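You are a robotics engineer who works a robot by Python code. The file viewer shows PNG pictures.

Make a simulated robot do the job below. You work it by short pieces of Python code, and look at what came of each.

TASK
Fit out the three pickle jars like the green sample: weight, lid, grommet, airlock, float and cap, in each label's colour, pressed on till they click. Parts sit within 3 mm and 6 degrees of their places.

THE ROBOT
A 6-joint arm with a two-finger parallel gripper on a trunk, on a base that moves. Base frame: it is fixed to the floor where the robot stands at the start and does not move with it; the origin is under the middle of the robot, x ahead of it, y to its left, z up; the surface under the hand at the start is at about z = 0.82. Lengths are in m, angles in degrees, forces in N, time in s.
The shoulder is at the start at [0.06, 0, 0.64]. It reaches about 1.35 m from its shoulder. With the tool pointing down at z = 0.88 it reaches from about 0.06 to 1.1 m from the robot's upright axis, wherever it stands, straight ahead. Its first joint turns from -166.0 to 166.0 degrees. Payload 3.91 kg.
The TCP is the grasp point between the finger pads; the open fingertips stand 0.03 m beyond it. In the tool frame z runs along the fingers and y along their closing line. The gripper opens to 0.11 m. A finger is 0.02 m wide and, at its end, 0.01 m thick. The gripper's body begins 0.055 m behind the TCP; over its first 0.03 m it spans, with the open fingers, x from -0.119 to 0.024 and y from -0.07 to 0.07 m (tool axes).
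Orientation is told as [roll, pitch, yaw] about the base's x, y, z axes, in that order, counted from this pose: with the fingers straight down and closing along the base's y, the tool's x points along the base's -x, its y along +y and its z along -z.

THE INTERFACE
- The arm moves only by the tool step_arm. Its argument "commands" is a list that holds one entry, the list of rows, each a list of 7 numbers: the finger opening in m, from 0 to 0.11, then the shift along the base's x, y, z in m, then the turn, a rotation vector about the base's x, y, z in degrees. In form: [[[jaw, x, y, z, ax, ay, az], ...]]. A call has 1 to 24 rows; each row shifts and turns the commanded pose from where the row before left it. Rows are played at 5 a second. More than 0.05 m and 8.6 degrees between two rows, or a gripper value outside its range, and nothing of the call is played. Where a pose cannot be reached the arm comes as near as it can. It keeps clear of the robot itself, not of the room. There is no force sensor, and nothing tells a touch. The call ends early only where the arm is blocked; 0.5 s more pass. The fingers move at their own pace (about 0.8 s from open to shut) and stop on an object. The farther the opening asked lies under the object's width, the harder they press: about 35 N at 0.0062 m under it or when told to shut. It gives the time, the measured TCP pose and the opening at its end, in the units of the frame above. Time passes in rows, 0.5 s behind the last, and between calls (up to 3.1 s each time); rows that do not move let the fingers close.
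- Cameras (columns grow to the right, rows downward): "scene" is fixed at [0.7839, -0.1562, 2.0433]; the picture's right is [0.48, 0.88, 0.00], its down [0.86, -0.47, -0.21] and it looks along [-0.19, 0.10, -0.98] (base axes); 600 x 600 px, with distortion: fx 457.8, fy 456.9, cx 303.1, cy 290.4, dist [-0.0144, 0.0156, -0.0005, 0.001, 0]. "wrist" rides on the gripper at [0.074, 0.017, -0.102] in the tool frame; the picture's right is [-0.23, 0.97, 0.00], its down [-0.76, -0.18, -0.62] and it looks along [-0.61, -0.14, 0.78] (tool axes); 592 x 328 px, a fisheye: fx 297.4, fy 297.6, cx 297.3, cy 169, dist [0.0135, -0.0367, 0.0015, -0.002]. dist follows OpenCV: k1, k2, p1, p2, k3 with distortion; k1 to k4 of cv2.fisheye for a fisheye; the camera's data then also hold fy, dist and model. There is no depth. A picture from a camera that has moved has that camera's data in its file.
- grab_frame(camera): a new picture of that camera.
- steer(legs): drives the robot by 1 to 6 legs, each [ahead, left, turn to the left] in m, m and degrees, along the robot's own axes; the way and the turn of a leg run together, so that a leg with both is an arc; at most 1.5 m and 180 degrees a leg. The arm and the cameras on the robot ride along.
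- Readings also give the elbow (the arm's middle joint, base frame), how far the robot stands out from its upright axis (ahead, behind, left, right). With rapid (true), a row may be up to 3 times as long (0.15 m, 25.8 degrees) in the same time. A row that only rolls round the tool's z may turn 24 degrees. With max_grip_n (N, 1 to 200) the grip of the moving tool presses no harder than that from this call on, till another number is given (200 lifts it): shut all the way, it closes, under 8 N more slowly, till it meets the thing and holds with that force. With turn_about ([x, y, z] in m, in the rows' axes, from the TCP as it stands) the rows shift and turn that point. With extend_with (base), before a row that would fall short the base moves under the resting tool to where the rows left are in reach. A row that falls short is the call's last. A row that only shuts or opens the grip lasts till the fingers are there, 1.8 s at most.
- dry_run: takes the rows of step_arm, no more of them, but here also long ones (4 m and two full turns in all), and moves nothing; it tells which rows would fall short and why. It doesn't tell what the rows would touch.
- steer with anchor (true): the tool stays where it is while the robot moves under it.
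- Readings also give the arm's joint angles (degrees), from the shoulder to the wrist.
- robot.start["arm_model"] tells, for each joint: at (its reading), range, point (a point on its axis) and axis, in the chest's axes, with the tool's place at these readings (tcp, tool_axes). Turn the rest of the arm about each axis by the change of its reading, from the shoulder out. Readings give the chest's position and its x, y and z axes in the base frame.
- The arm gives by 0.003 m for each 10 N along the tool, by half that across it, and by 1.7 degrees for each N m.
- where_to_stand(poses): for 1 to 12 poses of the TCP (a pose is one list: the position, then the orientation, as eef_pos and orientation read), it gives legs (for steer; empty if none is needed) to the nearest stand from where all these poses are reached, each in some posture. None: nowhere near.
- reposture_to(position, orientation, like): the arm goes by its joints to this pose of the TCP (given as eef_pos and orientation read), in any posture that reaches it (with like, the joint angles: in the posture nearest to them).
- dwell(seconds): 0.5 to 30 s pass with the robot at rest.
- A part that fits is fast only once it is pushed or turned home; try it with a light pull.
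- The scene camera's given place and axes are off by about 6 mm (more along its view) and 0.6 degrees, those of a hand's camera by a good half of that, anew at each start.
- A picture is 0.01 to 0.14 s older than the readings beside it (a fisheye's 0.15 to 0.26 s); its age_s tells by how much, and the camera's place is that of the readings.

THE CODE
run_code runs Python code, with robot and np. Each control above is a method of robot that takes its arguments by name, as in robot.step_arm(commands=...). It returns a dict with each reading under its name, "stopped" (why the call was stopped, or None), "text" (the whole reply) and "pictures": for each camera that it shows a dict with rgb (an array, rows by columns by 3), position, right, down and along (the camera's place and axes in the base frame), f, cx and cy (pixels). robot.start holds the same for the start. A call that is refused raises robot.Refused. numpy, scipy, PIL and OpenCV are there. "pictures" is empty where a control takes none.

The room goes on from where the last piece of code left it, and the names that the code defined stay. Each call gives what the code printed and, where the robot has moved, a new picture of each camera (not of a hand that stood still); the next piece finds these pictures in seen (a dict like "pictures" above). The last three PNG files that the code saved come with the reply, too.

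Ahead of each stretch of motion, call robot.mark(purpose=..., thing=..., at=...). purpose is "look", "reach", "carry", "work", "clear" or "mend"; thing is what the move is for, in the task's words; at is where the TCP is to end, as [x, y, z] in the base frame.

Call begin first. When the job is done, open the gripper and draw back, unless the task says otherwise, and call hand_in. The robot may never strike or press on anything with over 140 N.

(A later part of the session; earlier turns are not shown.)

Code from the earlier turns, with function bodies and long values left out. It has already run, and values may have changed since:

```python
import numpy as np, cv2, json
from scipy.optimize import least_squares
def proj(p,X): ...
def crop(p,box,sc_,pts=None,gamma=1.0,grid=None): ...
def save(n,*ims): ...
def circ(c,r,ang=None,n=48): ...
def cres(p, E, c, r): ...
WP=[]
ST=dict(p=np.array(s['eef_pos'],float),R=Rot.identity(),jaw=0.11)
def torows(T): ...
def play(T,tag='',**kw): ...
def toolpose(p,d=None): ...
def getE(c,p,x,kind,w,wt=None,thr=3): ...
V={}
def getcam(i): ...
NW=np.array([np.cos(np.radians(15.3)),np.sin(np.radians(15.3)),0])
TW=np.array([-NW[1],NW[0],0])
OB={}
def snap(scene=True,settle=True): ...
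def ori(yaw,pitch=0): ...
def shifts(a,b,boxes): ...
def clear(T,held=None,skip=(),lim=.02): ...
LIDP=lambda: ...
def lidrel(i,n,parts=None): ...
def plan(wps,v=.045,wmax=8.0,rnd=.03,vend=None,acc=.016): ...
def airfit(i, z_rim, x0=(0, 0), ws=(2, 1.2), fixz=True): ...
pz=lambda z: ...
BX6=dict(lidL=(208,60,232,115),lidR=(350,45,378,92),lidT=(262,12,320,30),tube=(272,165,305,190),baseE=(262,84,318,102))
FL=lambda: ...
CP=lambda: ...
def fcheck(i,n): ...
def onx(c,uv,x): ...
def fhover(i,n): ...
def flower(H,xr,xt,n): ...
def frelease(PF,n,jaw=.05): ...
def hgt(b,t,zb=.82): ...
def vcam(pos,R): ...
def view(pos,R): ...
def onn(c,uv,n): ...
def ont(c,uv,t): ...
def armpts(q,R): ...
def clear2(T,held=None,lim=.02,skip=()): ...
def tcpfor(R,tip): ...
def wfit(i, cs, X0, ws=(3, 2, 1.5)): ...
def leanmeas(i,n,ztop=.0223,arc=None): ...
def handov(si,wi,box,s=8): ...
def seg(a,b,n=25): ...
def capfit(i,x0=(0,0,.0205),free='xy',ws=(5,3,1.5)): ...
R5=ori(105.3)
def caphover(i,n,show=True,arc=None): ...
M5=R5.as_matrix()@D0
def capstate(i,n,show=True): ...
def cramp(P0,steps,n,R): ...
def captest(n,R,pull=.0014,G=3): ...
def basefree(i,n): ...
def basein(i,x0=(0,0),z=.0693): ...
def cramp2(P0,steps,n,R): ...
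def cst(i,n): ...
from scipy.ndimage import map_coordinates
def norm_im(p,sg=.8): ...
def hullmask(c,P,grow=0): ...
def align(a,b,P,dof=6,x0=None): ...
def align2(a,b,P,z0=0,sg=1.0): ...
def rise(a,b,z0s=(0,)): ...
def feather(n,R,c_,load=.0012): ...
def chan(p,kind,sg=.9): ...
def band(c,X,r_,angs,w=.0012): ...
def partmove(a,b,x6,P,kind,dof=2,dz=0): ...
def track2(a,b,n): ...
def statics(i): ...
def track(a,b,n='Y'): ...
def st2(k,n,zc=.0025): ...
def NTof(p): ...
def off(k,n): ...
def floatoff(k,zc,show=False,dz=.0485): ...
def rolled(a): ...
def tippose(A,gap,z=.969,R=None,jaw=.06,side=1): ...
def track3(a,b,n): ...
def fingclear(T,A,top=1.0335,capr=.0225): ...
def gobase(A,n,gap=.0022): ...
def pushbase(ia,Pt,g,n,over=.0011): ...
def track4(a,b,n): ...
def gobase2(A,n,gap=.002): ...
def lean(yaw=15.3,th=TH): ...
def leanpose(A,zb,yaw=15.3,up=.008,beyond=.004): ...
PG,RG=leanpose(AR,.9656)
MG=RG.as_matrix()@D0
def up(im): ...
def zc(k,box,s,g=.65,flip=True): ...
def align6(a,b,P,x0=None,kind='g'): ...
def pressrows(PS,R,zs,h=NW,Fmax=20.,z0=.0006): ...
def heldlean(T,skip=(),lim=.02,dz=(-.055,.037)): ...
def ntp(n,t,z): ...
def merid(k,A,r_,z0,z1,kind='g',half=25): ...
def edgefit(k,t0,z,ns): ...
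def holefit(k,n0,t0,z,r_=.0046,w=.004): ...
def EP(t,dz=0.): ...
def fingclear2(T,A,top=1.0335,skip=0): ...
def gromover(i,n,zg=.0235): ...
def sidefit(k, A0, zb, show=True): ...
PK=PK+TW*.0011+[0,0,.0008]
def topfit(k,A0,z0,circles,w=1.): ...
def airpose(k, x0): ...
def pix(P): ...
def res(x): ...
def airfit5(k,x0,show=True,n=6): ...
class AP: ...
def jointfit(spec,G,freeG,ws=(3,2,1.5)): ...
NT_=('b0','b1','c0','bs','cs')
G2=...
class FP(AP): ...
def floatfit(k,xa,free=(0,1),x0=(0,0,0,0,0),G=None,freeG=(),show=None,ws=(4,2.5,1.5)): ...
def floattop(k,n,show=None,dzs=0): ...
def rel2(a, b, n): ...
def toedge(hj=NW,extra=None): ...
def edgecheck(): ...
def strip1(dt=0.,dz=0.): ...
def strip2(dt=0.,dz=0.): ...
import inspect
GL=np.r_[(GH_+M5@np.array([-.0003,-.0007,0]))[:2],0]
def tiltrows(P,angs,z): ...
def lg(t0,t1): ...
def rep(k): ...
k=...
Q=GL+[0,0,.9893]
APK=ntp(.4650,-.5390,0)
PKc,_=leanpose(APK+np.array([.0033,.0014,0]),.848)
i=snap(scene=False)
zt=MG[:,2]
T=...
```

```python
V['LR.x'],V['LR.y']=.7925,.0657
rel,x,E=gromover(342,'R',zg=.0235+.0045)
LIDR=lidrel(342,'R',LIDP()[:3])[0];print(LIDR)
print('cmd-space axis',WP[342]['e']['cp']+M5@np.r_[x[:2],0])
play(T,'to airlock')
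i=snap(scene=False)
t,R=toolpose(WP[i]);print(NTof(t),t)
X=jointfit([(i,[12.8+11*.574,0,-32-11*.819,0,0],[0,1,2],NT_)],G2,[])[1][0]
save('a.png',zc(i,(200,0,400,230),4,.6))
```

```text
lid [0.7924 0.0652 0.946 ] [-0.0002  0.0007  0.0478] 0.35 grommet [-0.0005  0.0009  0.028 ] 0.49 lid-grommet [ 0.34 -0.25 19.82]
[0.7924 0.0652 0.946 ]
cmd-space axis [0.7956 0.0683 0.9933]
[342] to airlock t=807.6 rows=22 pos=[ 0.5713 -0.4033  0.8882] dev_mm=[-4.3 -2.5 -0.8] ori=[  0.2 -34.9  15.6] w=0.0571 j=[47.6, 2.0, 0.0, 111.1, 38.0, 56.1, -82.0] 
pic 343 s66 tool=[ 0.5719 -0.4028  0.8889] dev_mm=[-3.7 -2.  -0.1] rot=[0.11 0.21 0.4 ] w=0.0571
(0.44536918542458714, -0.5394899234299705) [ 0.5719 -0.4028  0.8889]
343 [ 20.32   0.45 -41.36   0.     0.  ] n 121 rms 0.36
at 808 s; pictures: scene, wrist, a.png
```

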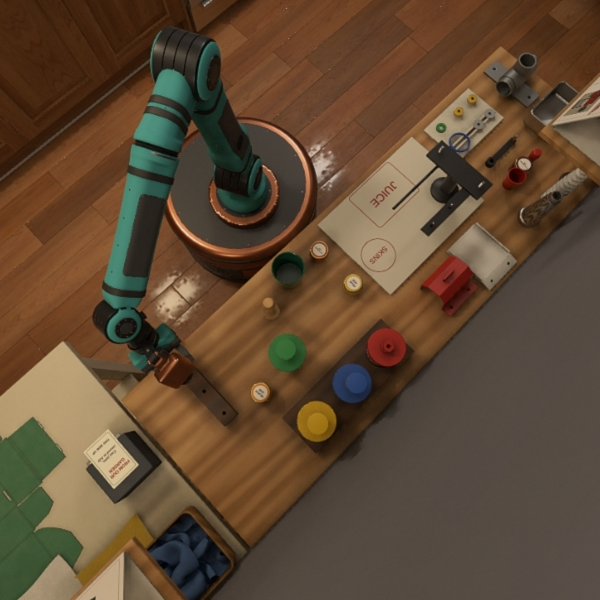

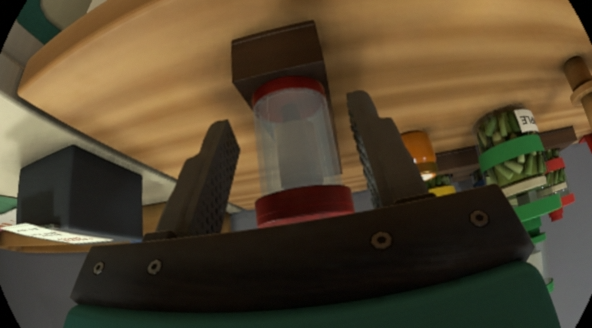

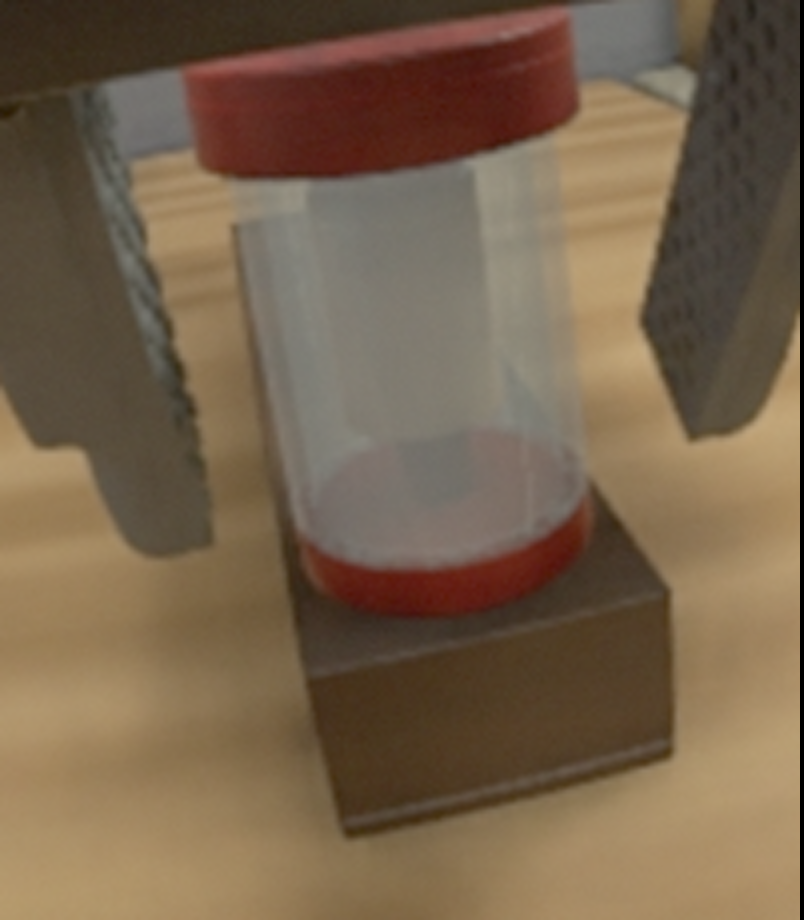

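```python
PKc=PKc+TW*.0003
robot.mark(purpose='mend',thing='red airlock',at=[float(x) for x in PKc])
play([(PKc-zt*.005,RG,.052),(PKc,RG,.046),(PKc,RG,0.)],'lean grip',max_grip_n=200)
i=snap(scene=False,settle=False)
X=jointfit([(i,[14,0,-32,0,0],[0,1,2],NT_)],G2,[])[1][0]
HV=np.array([.7826,.0636,1.026])
T=[(PKc+[0,0,d],RG,0.) for d in (.003,.009,.018)]
_p=ST['p'];ST['p']=T[-1][0].copy()
T+=plan([(PKc+[0,0,.08],RG,0.),(PKc+TW*.10+NW*.02+[0,0,.225],RG,0.),(HV-TW*.06-NW*.10+[0,0,.10],RG,0.),(HV-NW*.01+[0,0,.045],RG,0.),(HV,RG,0.)],v=.045,acc=.012,rnd=.05,vend=.004);ST['p']=_p
OB.pop('aRp',None)
print(len(T),clear(T),heldlean(T))
print(robot.dry_run(commands=[torows(T[:24])])['text'][:300])
```

```text
[343] lean grip t=809.7 rows=3 pos=[ 0.5786 -0.4015  0.8788] dev_mm=[-3.  -2.6 -1.2] ori=[  0.  -35.   15.1] w=0.0371 j=[47.0, 2.3, 0.0, 111.7, 38.5, 54.7, -81.9] 
pic 344 s66 tool=[ 0.5786 -0.4007  0.8798] dev_mm=[-3.  -1.8 -0.2] rot=[ 0.07  0.04 -0.18] w=0.0371
344 [ 13.68  -0.11 -32.34   0.     0.  ] n 85 rms 0.39
23 {('fingers', 'rack0'): (0.0047, 0), ('fingers', 'rack1'): (0.0047, 0), ('fingers', 'rack2'): (0.015, 0)} {'rack0': (-0.0114, 0), 'rack1': (-0.0184, 0), 'rack2': (0.003, 0), 'jRc': (0.002, 22)}
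every row is in reach
at 810 s; pictures: scene, wrist
```

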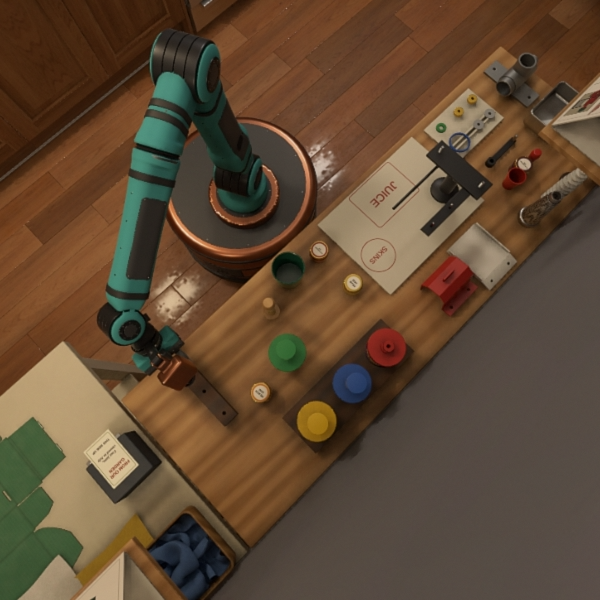

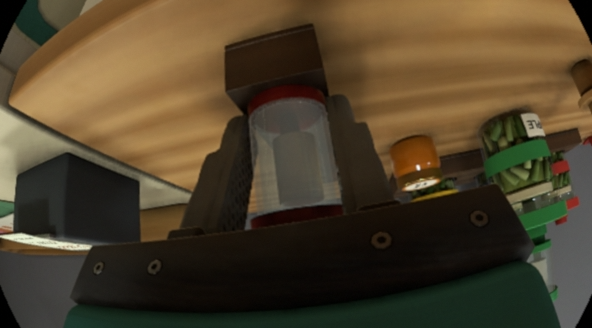

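```python
robot.mark(purpose='mend',thing='red airlock',at=[float(x) for x in HV])
play(T,'carry aR')
i=snap(scene=False)
t,R=toolpose(WP[i]);print(NTof(t),t)
X=jointfit([(i,[13.7,0,-32.3,0,0],[0,1,2],NT_)],G2,[])[1][0]
X5=jointfit([(i,list(X),[0,1,2,3,4],NT_)],G2,[])[1][0]
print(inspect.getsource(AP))
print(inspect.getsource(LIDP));print(LIDP())
save('a.png',zc(i,(215,0,375,150),6,.6))
```

```text
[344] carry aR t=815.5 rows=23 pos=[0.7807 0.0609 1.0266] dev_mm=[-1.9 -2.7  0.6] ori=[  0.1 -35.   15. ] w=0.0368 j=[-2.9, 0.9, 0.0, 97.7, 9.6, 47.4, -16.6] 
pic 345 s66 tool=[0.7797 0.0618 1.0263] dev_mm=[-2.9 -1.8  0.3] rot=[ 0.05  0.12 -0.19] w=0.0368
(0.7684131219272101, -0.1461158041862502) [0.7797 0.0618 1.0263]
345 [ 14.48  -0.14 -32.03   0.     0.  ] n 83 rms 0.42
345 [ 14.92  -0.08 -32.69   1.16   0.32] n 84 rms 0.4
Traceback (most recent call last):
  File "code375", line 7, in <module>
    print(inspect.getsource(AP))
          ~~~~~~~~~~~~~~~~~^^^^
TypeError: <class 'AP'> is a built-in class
at 816 s; pictures: scene, wrist
```

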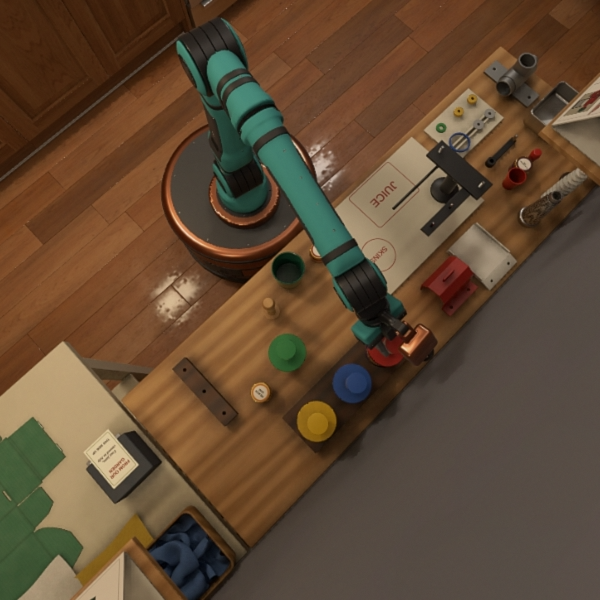

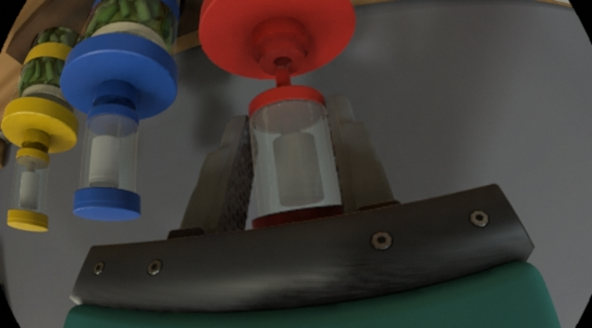

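```python
i=345;c=getcam(i);t,R=toolpose(WP[i])
def borefit(k,A0,z,r_=.0045,w=.003):
    c=getcam(k);g=np.log(WP[k]['rgb'].astype(float)[:,:,0]+8);best=None
    for dn in np.arange(-w,w,.0001):
        for dt in np.arange(-w/2,w/2,.0001):
            X=np.r_[A0[:2],z]+NW*dn+TW*dt;f=lambda r:map_coordinates(g,proj(c,circ(X,r,n=24))[:,::-1].T,order=1).mean();s=f(r_+.0007)-f(r_-.0007)
            if best is None or s>best[0]:best=(s,X)
    return best
A0=np.array([.7923,.0651,0])
for z in (.9655,.9665,.9675):
    s,Xb=borefit(i,A0,z);print(z,round(s,3),np.round(np.array(NTof(Xb-t))*1e3,2))
ax=t+NW*X[0]*1e-3+TW*X[1]*1e-3;zb=t[2]+X[2]*1e-3
print('airlock axis',ax,'base bottom',zb)
pts=[proj(c,circ(np.r_[A0[:2],.9662],r_,n=40)) for r_ in (.0045,.01235)]+[proj(c,circ(np.r_[A0[:2],.9592],.016,n=40)),proj(c,circ(np.r_[A0[:2],.9466],.0448,n=80)),proj(c,circ(np.r_[ax[:2],zb-.0222],.0034,n=16))]
box=(245,20,325,105);s_=11
im=zc(i,box,s_,.8,False).copy();im2=im.copy()
for P_ in pts:
    for u,v in P_: cv2.circle(im2,(int((u-box[0]+.5)*s_),int((v-box[1]+.5)*s_)),2,(0,255,255),-1)
save('a.png',np.hstack([up(im),up(im2)]))
```

```text
0.9655 0.269 [14.78  0.84]
0.9665 0.269 [13.58  1.04]
0.9675 0.269 [12.38  1.24]
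airlock axis [0.7937 0.0655 1.0263] base bottom 0.9942451704985977
at 816 s; pictures: a.png
```

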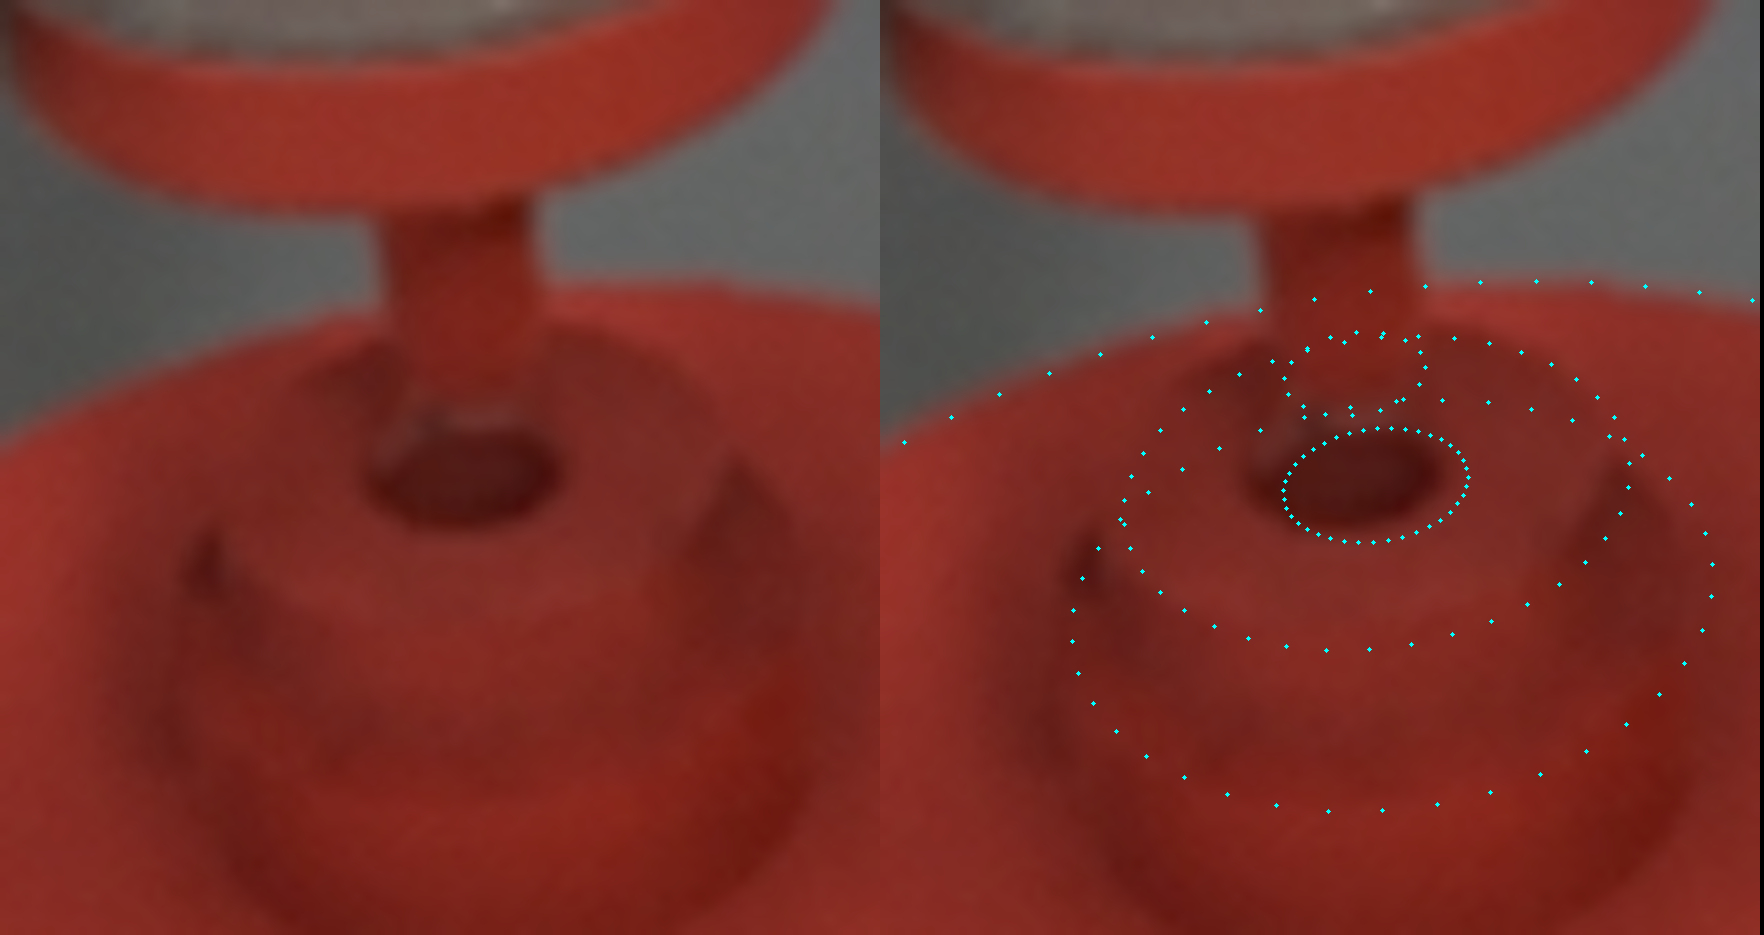

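```python
PS=np.r_[(HV+TW*.0011)[:2],0]
robot.mark(purpose='work',thing='red airlock',at=[float(PS[0]),float(PS[1]),.998])
play([(PS+[0,0,z],RG,0.) for z in (1.0245,1.021,1.016,1.010,1.005,1.003)],'enter')
i=snap(scene=False)
t,R=toolpose(WP[i])
X=jointfit([(i,[14.4,0,-32,0,0],[0,1,2],NT_)],G2,[])[1][0]
def lidside(k,A0,z0=.9466):
    c=getcam(k);x=np.r_[A0[:2],z0];p=WP[k]
    for w in (4,2.5,1.5):
        cs=[(0,V['rl'],'all'),(-.0143,V['rl'],np.arange(150,241,3.))]
        Es=[getE(c,p,np.r_[x+[0,0,dz],r_],k_,w,None) for dz,r_,k_ in cs]
        f=lambda y:np.concatenate([cres(c,E,y+[0,0,q[0]],q[1]) for q,E in zip(cs,Es) if len(E)])
        o=least_squares(f,x,loss='cauchy',f_scale=.4,x_scale=.001);x=o.x
    t,R=toolpose(p);return x,np.round(np.r_[NTof(x-t),(x-t)[2]]*1e3,2),round(float(np.median(np.abs(o.fun))),2),[len(E) for E in Es],Es
for k in (345,i):
    r=lidside(k,A0);print(k,r[:4])
save('a.png',crop(WP[i],(195,0,385,140),6,pts=r[4],grid=10,gamma=.8))
save('b.png',zc(i,(235,40,335,125),10,.7))
```

```text
[345] enter t=817.6 rows=6 pos=[0.779  0.063  1.0023] dev_mm=[-3.3 -1.7 -0.7] ori=[  0.  -35.   15.1] w=0.0368 j=[-3.0, 1.0, 0.0, 100.0, 9.9, 44.9, -17.0] 
pic 346 s66 tool=[0.7787 0.0635 1.0026] dev_mm=[-3.6 -1.1 -0.4] rot=[ 0.01  0.06 -0.19] w=0.0368
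346 [ 14.35   0.19 -32.02   0.     0.  ] n 77 rms 0.54
345 (array([0.7919, 0.0662, 0.9469]), array([ 12.94,   1.03, -79.37]), 0.12, [40, 1])
346 (array([0.7914, 0.0669, 0.9459]), array([ 13.15,  -0.1 , -56.78]), 0.13, [46, 10])
at 818 s; pictures: scene, wrist, a.png, b.png
```

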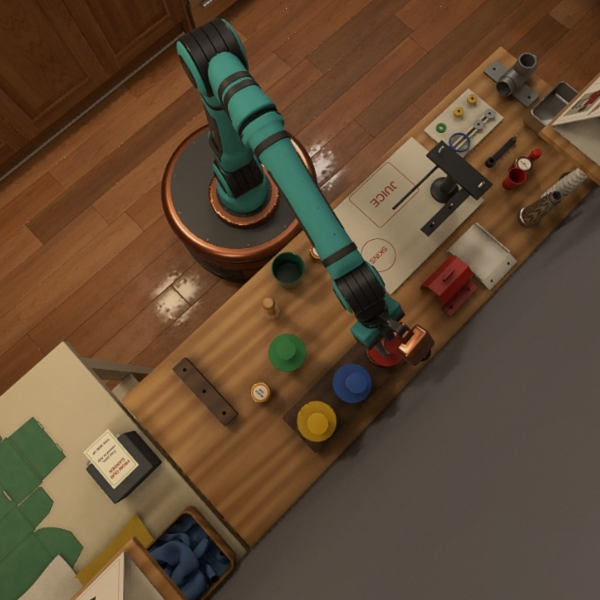

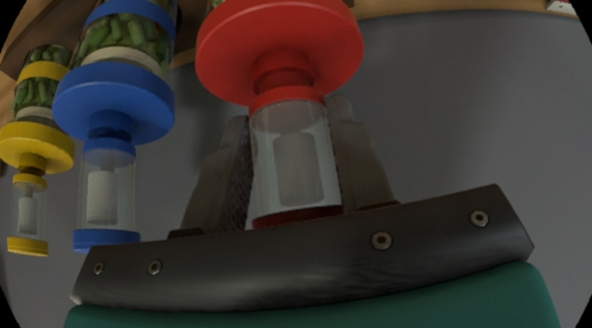

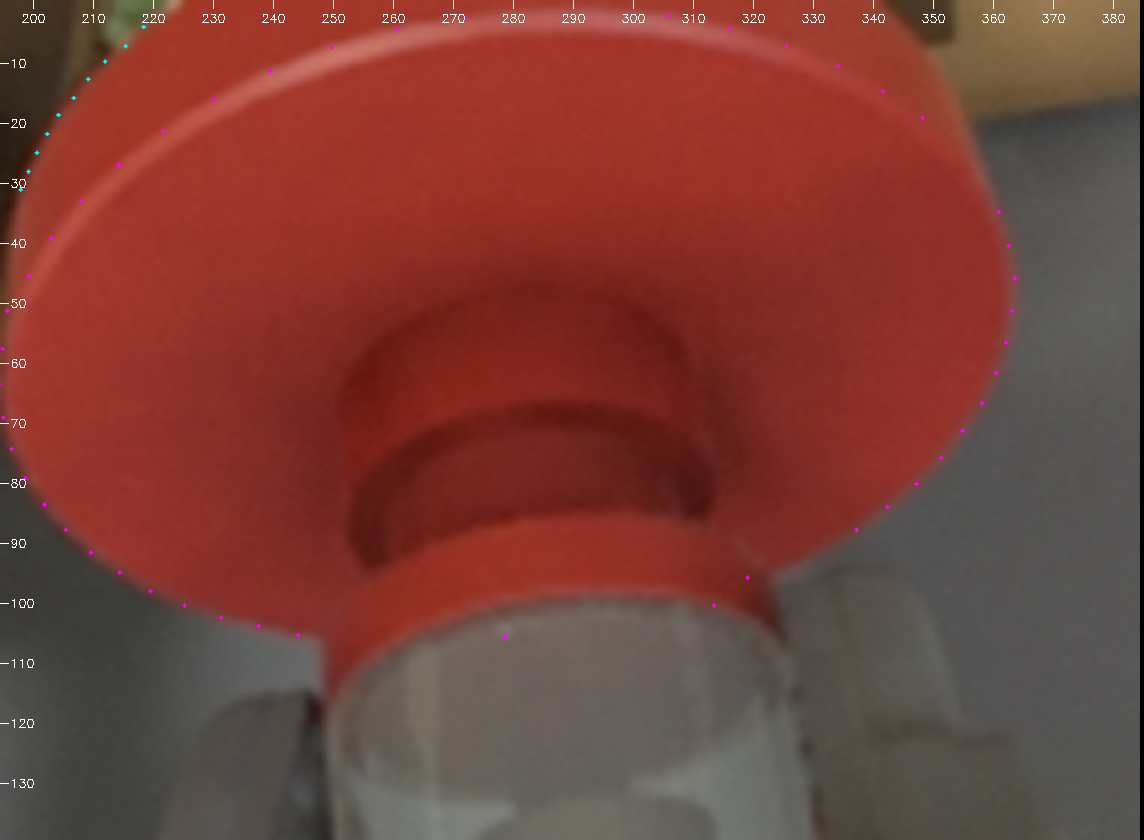

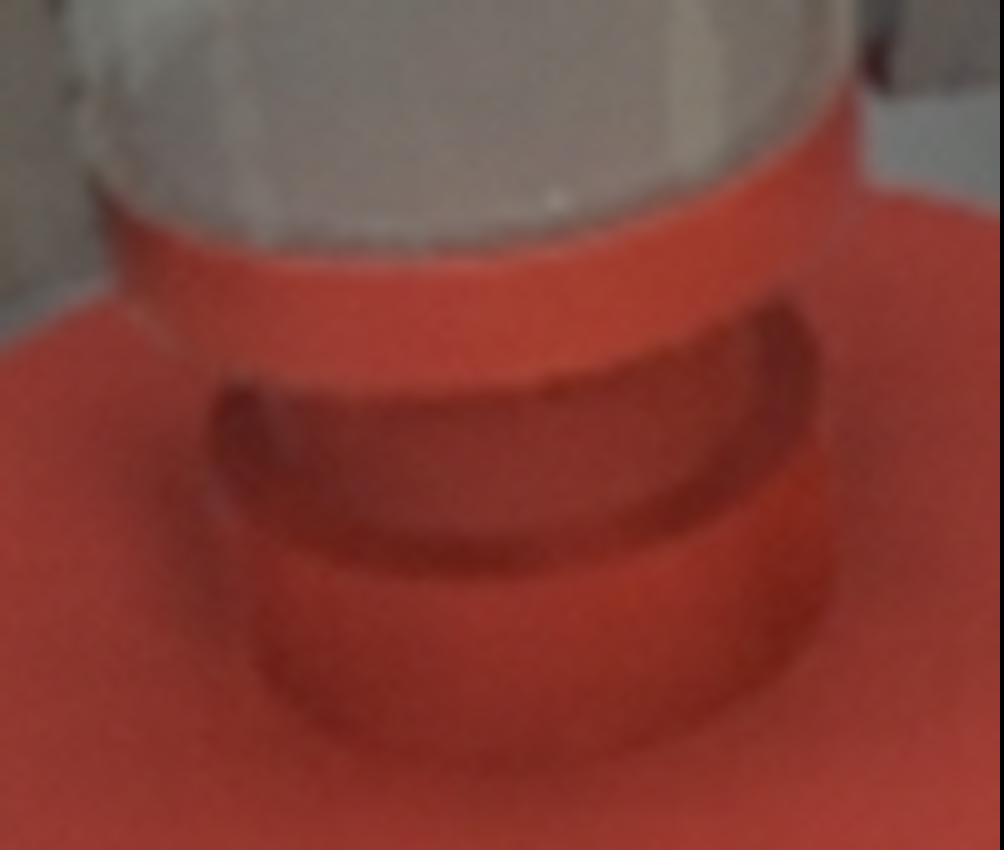

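```python
PC_=PS+[0,0,.9988]
BXL={'lidL':(192,45,215,95),'lidR':(345,25,370,80),'collar':(262,58,305,78),'base':(268,86,312,108),'skirt':(262,200,335,222)}
def state(k,x0=(14.4,0,-32)):
    X=jointfit([(k,list(x0)+[0,0],[0,1,2],NT_)],G2,[])[1][0];r=lidside(k,A0)
    print('   lid',r[1],r[2],'base over lid',round(X[2]-r[1][2],2),'dn',round(X[0]-r[1][0],2),'dt',round(X[1]-r[1][1],2),'load',round(((.9466-r[1][2]*1e-3)-WP[k]['e']['cp'][2])/.00026,1));return X,r[1]
play(pressrows(PC_,RG,(.0022,.0006,-.0008,-.0022),Fmax=9,z0=0.),'press',max_grip_n=4)
a=snap(scene=False);Xa,la=state(a);shifts(346,a,BXL)
play(pressrows(PC_,RG,(-.0034,-.0046),Fmax=13,z0=0.),'press',max_grip_n=6.5)
b=snap(scene=False);Xb,lb=state(b,Xa[:3]);shifts(a,b,BXL)
save('b.png',np.hstack([zc(k,(235,40,335,125),6,.7) for k in (346,a,b)]))
```

```text
[346] press t=819.2 rows=4 pos=[0.7795 0.062  0.9981] dev_mm=[-3.3 -2.8  1.5] ori=[  0.  -35.1  15. ] w=0.0375 j=[-3.0, 1.0, 0.0, 100.4, 10.0, 44.4, -17.2] 
pic 347 s66 tool=[0.7788 0.0626 0.9989] dev_mm=[-4.  -2.2  2.3] rot=[ 0.05 -0.21 -0.05] w=0.0375
347 [ 14.67  -0.   -32.33   0.     0.  ] n 81 rms 0.44
   lid [ 13.27   0.   -52.75] 0.15 base over lid 20.42 dn 1.4 dt -0.0 load 10.6
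346 347 [('lidL', array([-0.36,  4.8 ])), ('lidR', array([2.29, 4.94])), ('collar', None), ('base', array([-0.  , -0.24])), ('skirt', array([-0.15, -0.56]))]
[347] press t=820.3 rows=2 pos=[0.7794 0.062  0.9981] dev_mm=[-3.7 -2.9  3.9] ori=[  0.  -35.2  15.2] w=0.0375 j=[-3.0, 1.1, 0.0, 100.4, 10.1, 44.3, -17.3] 
pic 348 s66 tool=[0.7789 0.0625 0.9984] dev_mm=[-4.2 -2.4  4.2] rot=[ 0.07 -0.22 -0.03] w=0.0375
348 [ 14.59   0.12 -31.93   0.     0.  ] n 81 rms 0.51
   lid [ 13.11   0.11 -52.24] 0.13 base over lid 20.31 dn 1.48 dt 0.01 load 17.8
347 348 [('lidL', array([0.02, 0.35])), ('lidR', array([0.26, 0.24])), ('collar', array([1.55, 0.44])), ('base', array([-0.43,  1.05])), ('skirt', array([-0.13,  1.03]))]
at 821 s; pictures: scene, wrist, b.png
```

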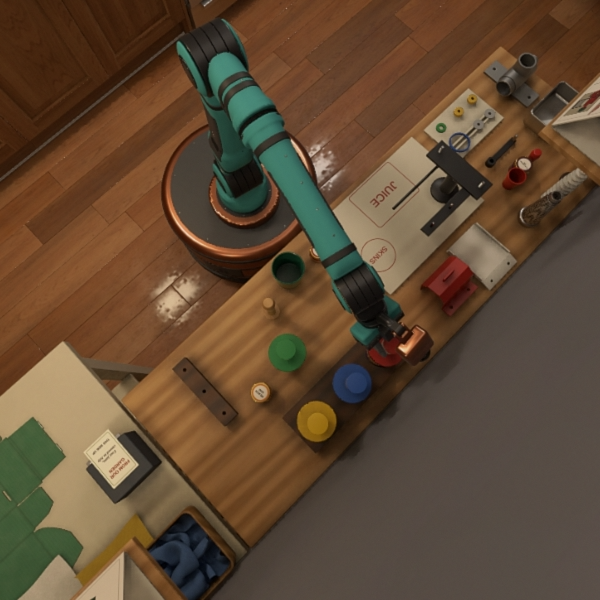

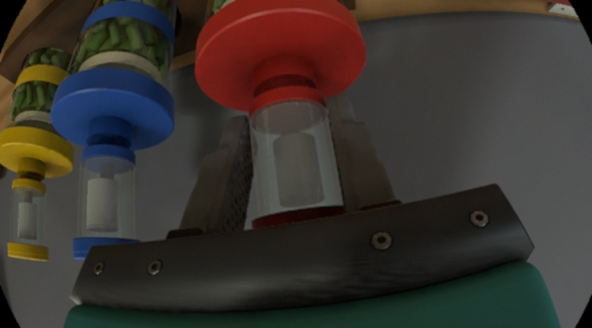

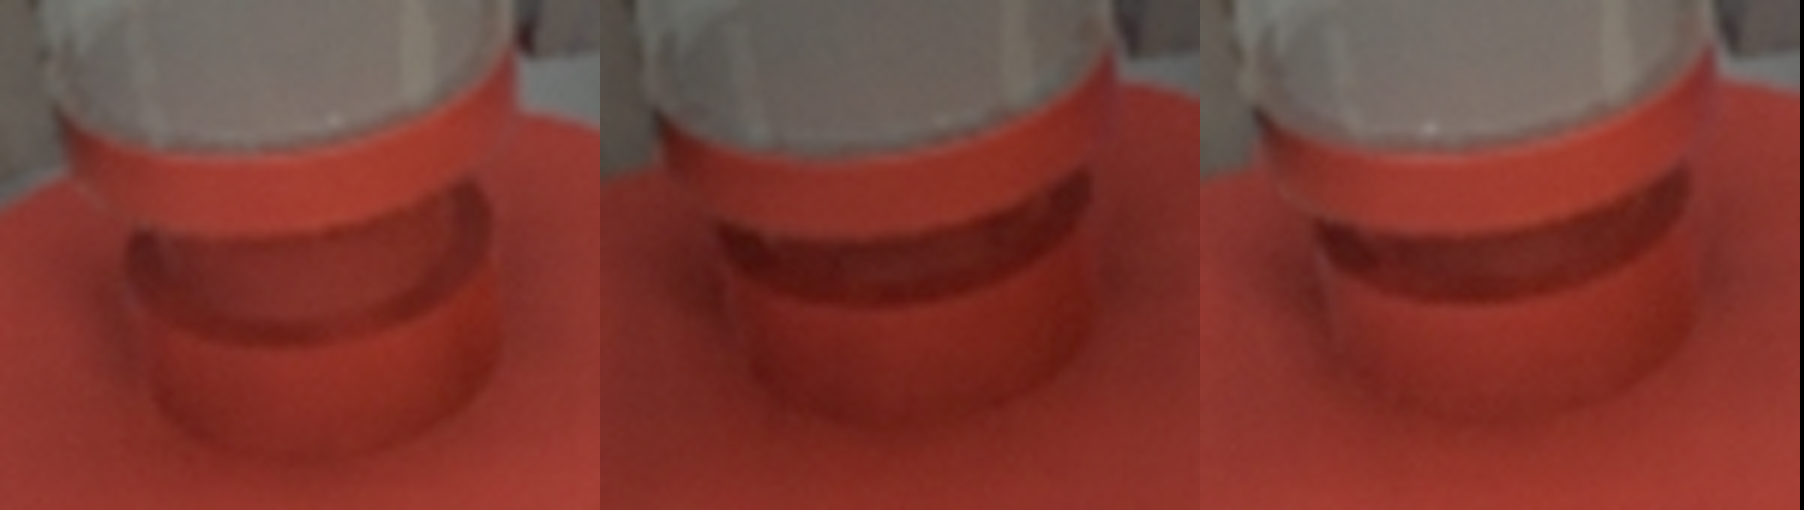

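```python
A0s=A0.copy()
A0=np.array([.7929,.0669,0])
for k in (285,286,288,289,290,291,313,314,315,316):
    print(k,WP[k]['e']['tag'],round(WP[k]['e']['t']));
    x0=(20,0,-41) if k==285 else (14.4,0,-32)
    try: state(k,x0)
    except Exception as e: print(e)
A0=A0s
save('b.png',np.vstack([np.hstack([zc(k,(235,40,335,125),5,.7) for k in ks]) for ks in ((313,314,315),(290,347,348))]))
```

```text
285 rest 670
285 [ 21.51  -0.05 -41.15   0.     0.  ] n 120 rms 0.36
   lid [ 19.22   0.64 -60.99] 0.13 base over lid 19.84 dn 2.29 dt -0.69 load 0.6
286 rest 672
286 [ 13.79  -0.1  -31.38   0.     0.  ] n 81 rms 0.53
   lid [ 12.2    0.95 -52.04] 0.12 base over lid 20.66 dn 1.59 dt -1.05 load 0.9
288 rest 677
288 [ 14.14  -0.32 -31.47   0.     0.  ] n 80 rms 0.56
   lid [ 12.81   0.5  -54.44] 0.17 base over lid 22.97 dn 1.33 dt -0.82 load 3.2
289 low press 679
289 [ 13.93  -0.03 -31.31   0.     0.  ] n 83 rms 0.47
   lid [ 12.51   0.55 -51.47] 0.14 base over lid 20.16 dn 1.42 dt -0.58 load 22.6
290 rest 681
290 [ 14.    -0.01 -31.25   0.     0.  ] n 81 rms 0.49
   lid [ 12.75   0.89 -51.89] 0.13 base over lid 20.64 dn 1.25 dt -0.9 load 1.9
291 rest 682
291 [ 14.03   0.06 -31.26   0.     0.  ] n 83 rms 0.48
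   lid [ 13.02   0.65 -53.58] 0.12 base over lid 22.32 dn 1.01 dt -0.59 load 0.7
313 rest 744
313 [ 14.42   1.23 -31.15   0.     0.  ] n 106 rms 0.52
   lid [ 12.59   1.45 -52.58] 0.14 base over lid 21.43 dn 1.83 dt -0.22 load 0.7
314 rest 746
314 [ 15.21  -0.43 -31.39   0.     0.  ] n 82 rms 0.55
   lid [ 13.73   0.49 -52.69] 0.13 base over lid 21.3 dn 1.48 dt -0.92 load 1.1
315 press aR 748
315 [ 15.02  -0.27 -31.23   0.     0.  ] n 82 rms 0.44
   lid [ 13.25   0.4  -51.36] 0.12 base over lid 20.13 dn 1.77 dt -0.67 load 18.3
316 rest 750
316 [ 15.03  -0.39 -31.16   0.     0.  ] n 81 rms 0.52
   lid [ 13.56   0.66 -52.94] 0.14 base over lid 21.78 dn 1.47 dt -1.05 load 1.3
at 821 s; pictures: b.png
```

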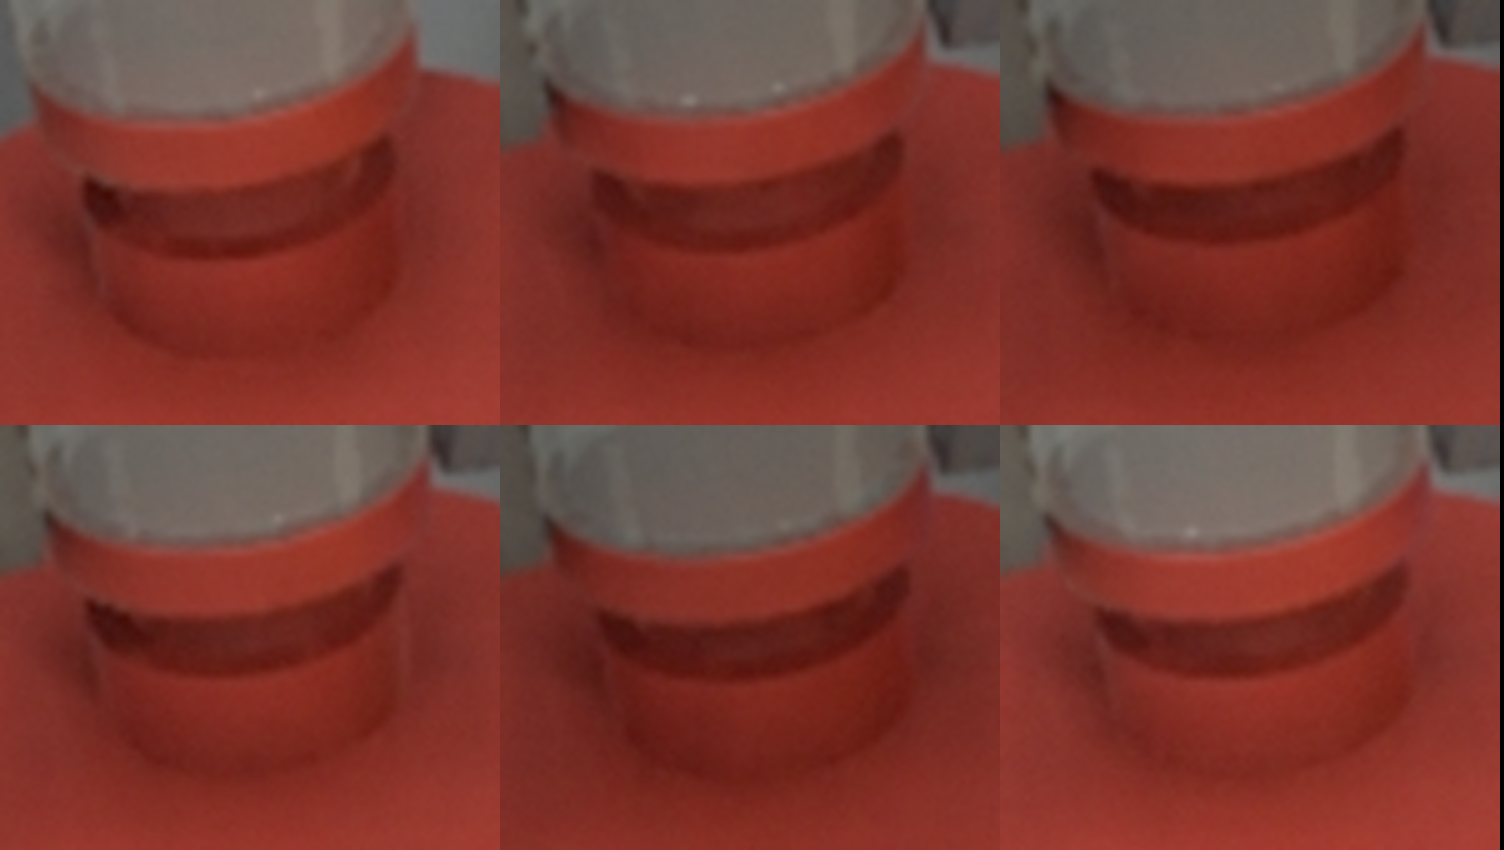

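```python
Q=ST['p'].copy();Q0=PS+[0,0,.9975]
play([(Q,RG,.043),(Q0,RG,.043)],'open')
a=snap(scene=False);Xa,la=state(a,(14.4,0,-31))
w=WP[a]['e']['w'];gap=(w-.0378)/2+Xa[1]*1e-3   # gap to the finger on the -t side
print('gap',gap)
play([(Q0+TW*d,RG,.043) for d in (gap-.0006,gap+.0004,gap+.0013)],'nudge')
b=snap(scene=False);Xb,lb=state(b,Xa[:3]);shifts(a,b,BXL)
x=rise(a,b);print('hand n,t',x[:3]@NW,x[:3]@TW)
save('b.png',np.hstack([zc(k,(235,40,335,125),8,.7) for k in (a,b)]))
```

```text
[348] open t=821.9 rows=2 pos=[0.7788 0.0631 0.997 ] dev_mm=[-3.5 -1.6 -0.5] ori=[  0.1 -35.1  15.1] w=0.0436 j=[-3.0, 1.0, 0.0, 100.6, 10.1, 44.2, -17.3] 
pic 349 s66 tool=[0.7787 0.0632 0.9976] dev_mm=[-3.6 -1.5  0.1] rot=[ 0.03 -0.09 -0.1 ] w=0.0436
349 [ 14.62  -0.64 -31.34   0.     0.  ] n 107 rms 0.49
   lid [ 13.2   -0.29 -51.71] 0.13 base over lid 20.37 dn 1.42 dt -0.35 load 3.1
gap 0.0022550154225913005
[349] nudge t=823.1 rows=3 pos=[0.7789 0.0656 0.9961] dev_mm=[-2.5 -2.5 -1.4] ori=[  0.1 -35.1  15.1] w=0.0438 j=[-3.2, 1.0, 0.0, 100.6, 9.8, 44.2, -16.9] 
pic 350 s66 tool=[0.7784 0.0664 0.9973] dev_mm=[-3.  -1.7 -0.2] rot=[ 0.07 -0.06 -0.14] w=0.0438
350 [ 14.44  -3.19 -31.4    0.     0.  ] n 95 rms 0.45
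   lid [ 12.98  -2.92 -51.75] 0.13 base over lid 20.35 dn 1.46 dt -0.27 load 3.3
349 350 [('lidL', array([-4.75,  0.91])), ('lidR', array([-4.68,  1.34])), ('collar', array([-5.98,  0.87])), ('base', array([-6.06,  1.05])), ('skirt', array([-5.81,  0.74]))]
349 350 cmd 0.0 pose -0.3 moved [-0.58  2.51  0.06] rot [ 0.01 -0.02  0.06] 0.41
hand n,t 0.10699068677764015 2.57316598183257
at 824 s; pictures: scene, wrist, b.png
```

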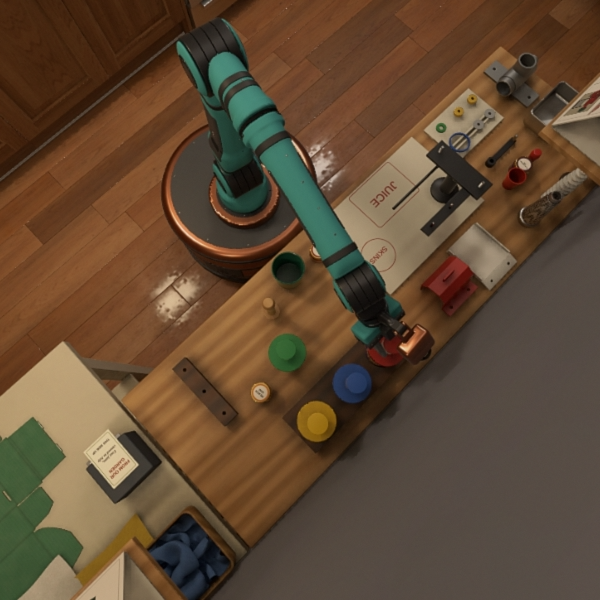

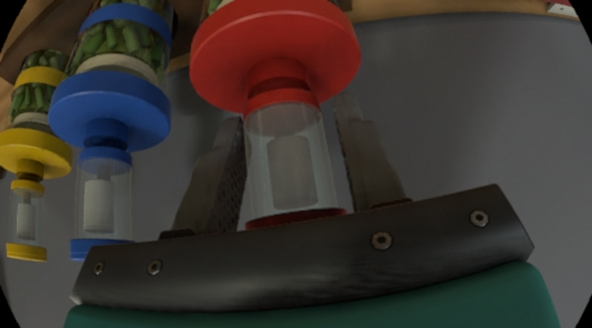

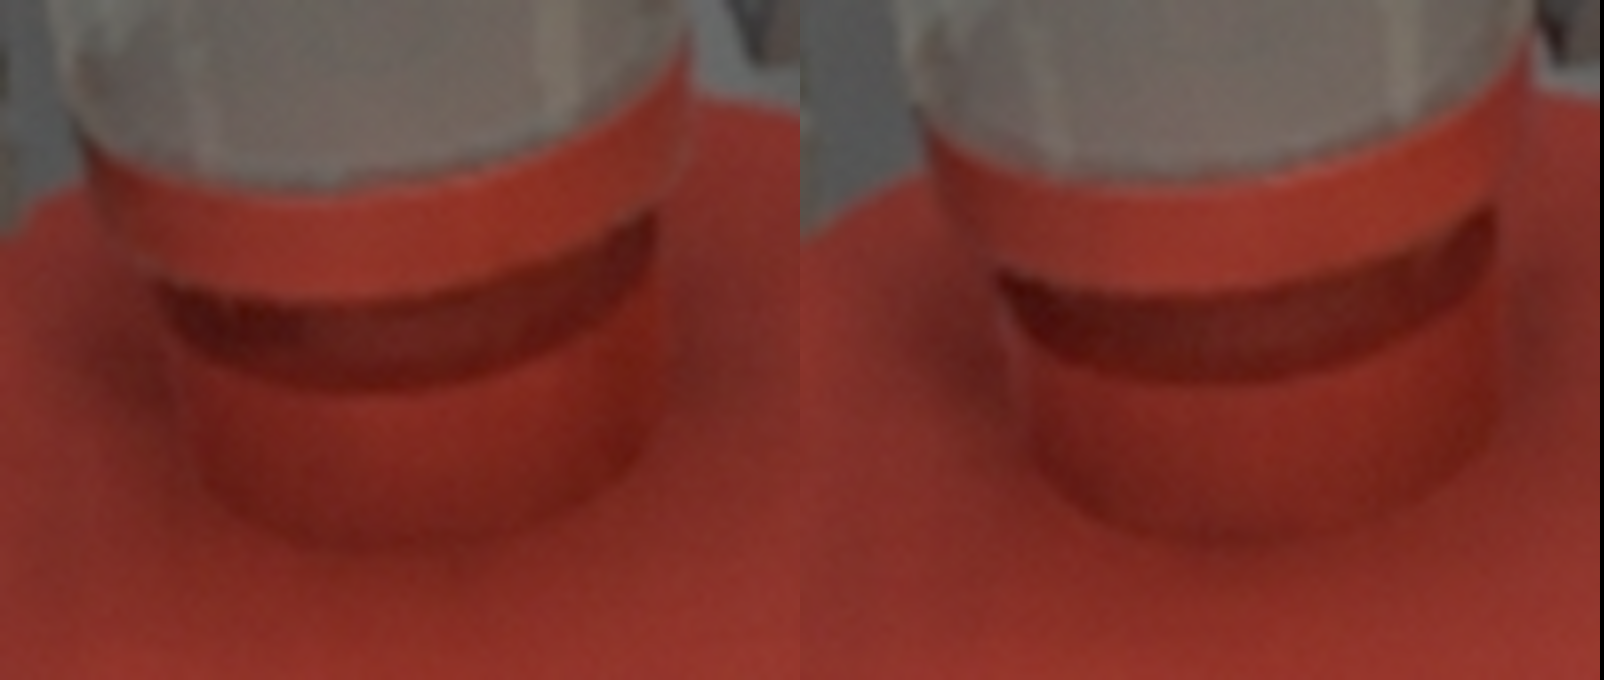

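```python
play([(Q0+TW*d,RG,.043) for d in (gap+.0019,gap+.0025)],'nudge')
c=snap(scene=False);Xc,lc=state(c,Xb[:3]);shifts(b,c,BXL)
x=rise(b,c);print('hand n,t',x[:3]@NW,x[:3]@TW)
save('b.png',np.hstack([zc(k,(235,40,335,125),8,.7) for k in (b,c)]))
```

```text
[350] nudge t=824.1 rows=2 pos=[0.7789 0.0654 0.9985] dev_mm=[-2.2 -3.8  1. ] ori=[ -0.1 -35.2  15.2] w=0.044 j=[-3.3, 0.9, 0.0, 100.6, 9.7, 44.1, -16.8] 
pic 351 s66 tool=[0.7776 0.0655 0.9984] dev_mm=[-3.4 -3.7  0.9] rot=[-0.02 -0.24 -0.08] w=0.044
351 [ 14.71  -3.08 -31.46   0.     0.  ] n 95 rms 0.48
   lid [ 13.06  -3.17 -51.6 ] 0.33 base over lid 20.14 dn 1.65 dt 0.09 load 2.7
350 351 [('lidL', array([-0.04,  0.27])), ('lidR', array([-0.39,  0.26])), ('collar', array([-0.24, -0.05])), ('base', array([0.01, 0.02])), ('skirt', array([ 0.01, -0.06]))]
350 351 cmd 0.0 pose 1.07 moved [-0.43  0.52  0.09] rot [-0.07 -0.06  0.01] 0.17
hand n,t -0.281867158520045 0.6151030208840556
at 825 s; pictures: scene, wrist, b.png
```

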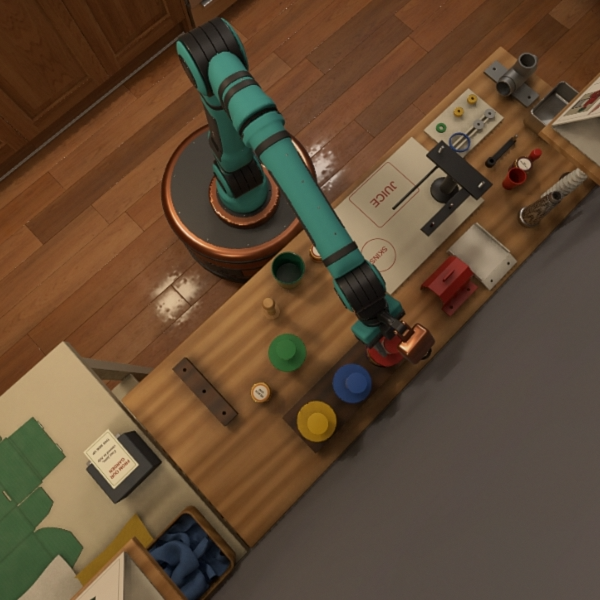

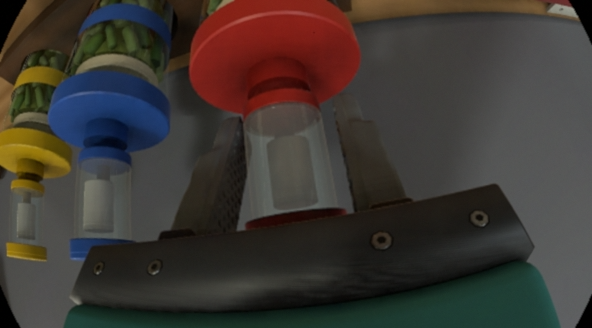

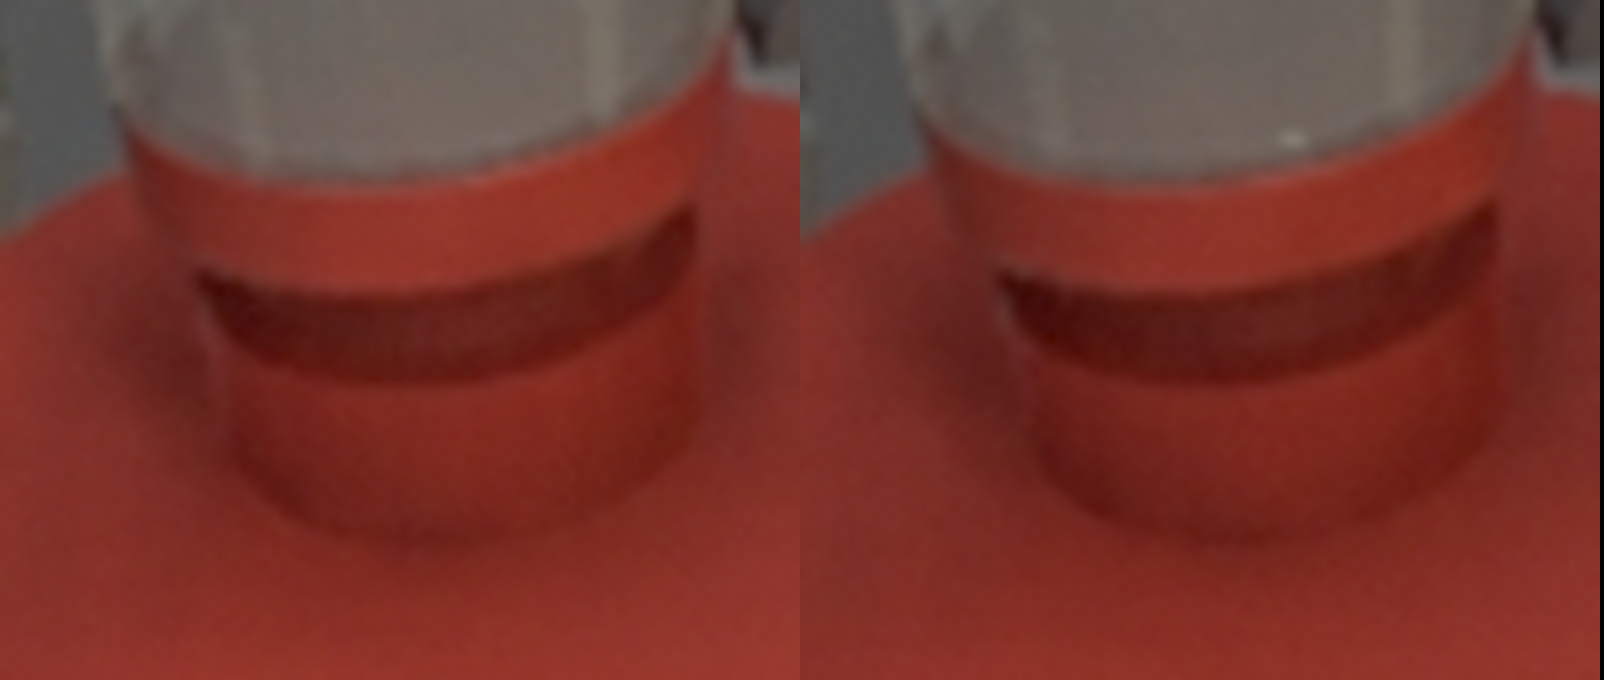

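```python
robot.mark(purpose='work',thing='red airlock',at=[float(x) for x in Q0-TW*.004])
play([(Q0+TW*d,RG,.043) for d in (.002,-.001,-.0030)],'across')
a=snap(scene=False);Xa,la=state(a,(14.4,2,-31.4))
g2=.0031-Xa[1]*1e-3;print('gap',g2)
d0=-.0030-g2
play([(Q0+TW*d,RG,.043) for d in (d0-.0004,d0-.0011,d0-.0017)],'nudge')
b=snap(scene=False);Xb,lb=state(b,(14.4,3,-31.4));shifts(a,b,BXL)
x=rise(a,b);print('hand n,t',x[:3]@NW,x[:3]@TW)
save('b.png',np.hstack([zc(k,(235,40,345,125),7,.7) for k in (a,b)]))
```

```text
[351] across t=825.6 rows=3 pos=[0.7794 0.0604 0.9987] dev_mm=[-3.7 -1.4  1.2] ori=[  0.1 -35.1  15.2] w=0.0432 j=[-2.7, 1.1, 0.0, 100.4, 10.3, 44.3, -17.6] 
pic 352 s66 tool=[0.7792 0.0609 0.9985] dev_mm=[-3.9 -0.9  1. ] rot=[ 0.07 -0.11 -0.1 ] w=0.0432
352 [ 14.2    2.31 -31.6    0.     0.  ] n 92 rms 0.5
   lid [ 12.85   2.38 -52.03] 0.16 base over lid 20.43 dn 1.35 dt -0.07 load 4.3
gap 0.0007942410716998017
[352] nudge t=827.0 rows=3 pos=[0.7797 0.0576 0.9978] dev_mm=[-4.1 -1.8  0.3] ori=[  0.1 -35.3  15.2] w=0.0437 j=[-2.5, 1.1, 0.0, 100.5, 10.6, 44.3, -18.0] 
pic 353 s66 tool=[0.78   0.0578 0.9976] dev_mm=[-3.8 -1.6  0.1] rot=[ 0.19 -0.17 -0.06] w=0.0438
353 [ 14.48   3.04 -31.13   0.     0.  ] n 91 rms 0.56
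   lid [ 13.08   3.5  -51.49] 0.19 base over lid 20.36 dn 1.4 dt -0.46 load 2.3
352 353 [('lidL', array([1.98, 0.2 ])), ('lidR', array([1.6 , 0.33])), ('collar', array([2.83, 0.58])), ('base', array([1.74, 0.89])), ('skirt', array([1.47, 1.13]))]
352 353 cmd 0.0 pose -0.92 moved [ 0.3  -1.9  -0.29] rot [ 0.13 -0.01  0.06] 0.31
hand n,t -0.2138740819942764 -1.91469131512828
at 828 s; pictures: scene, wrist, b.png
```

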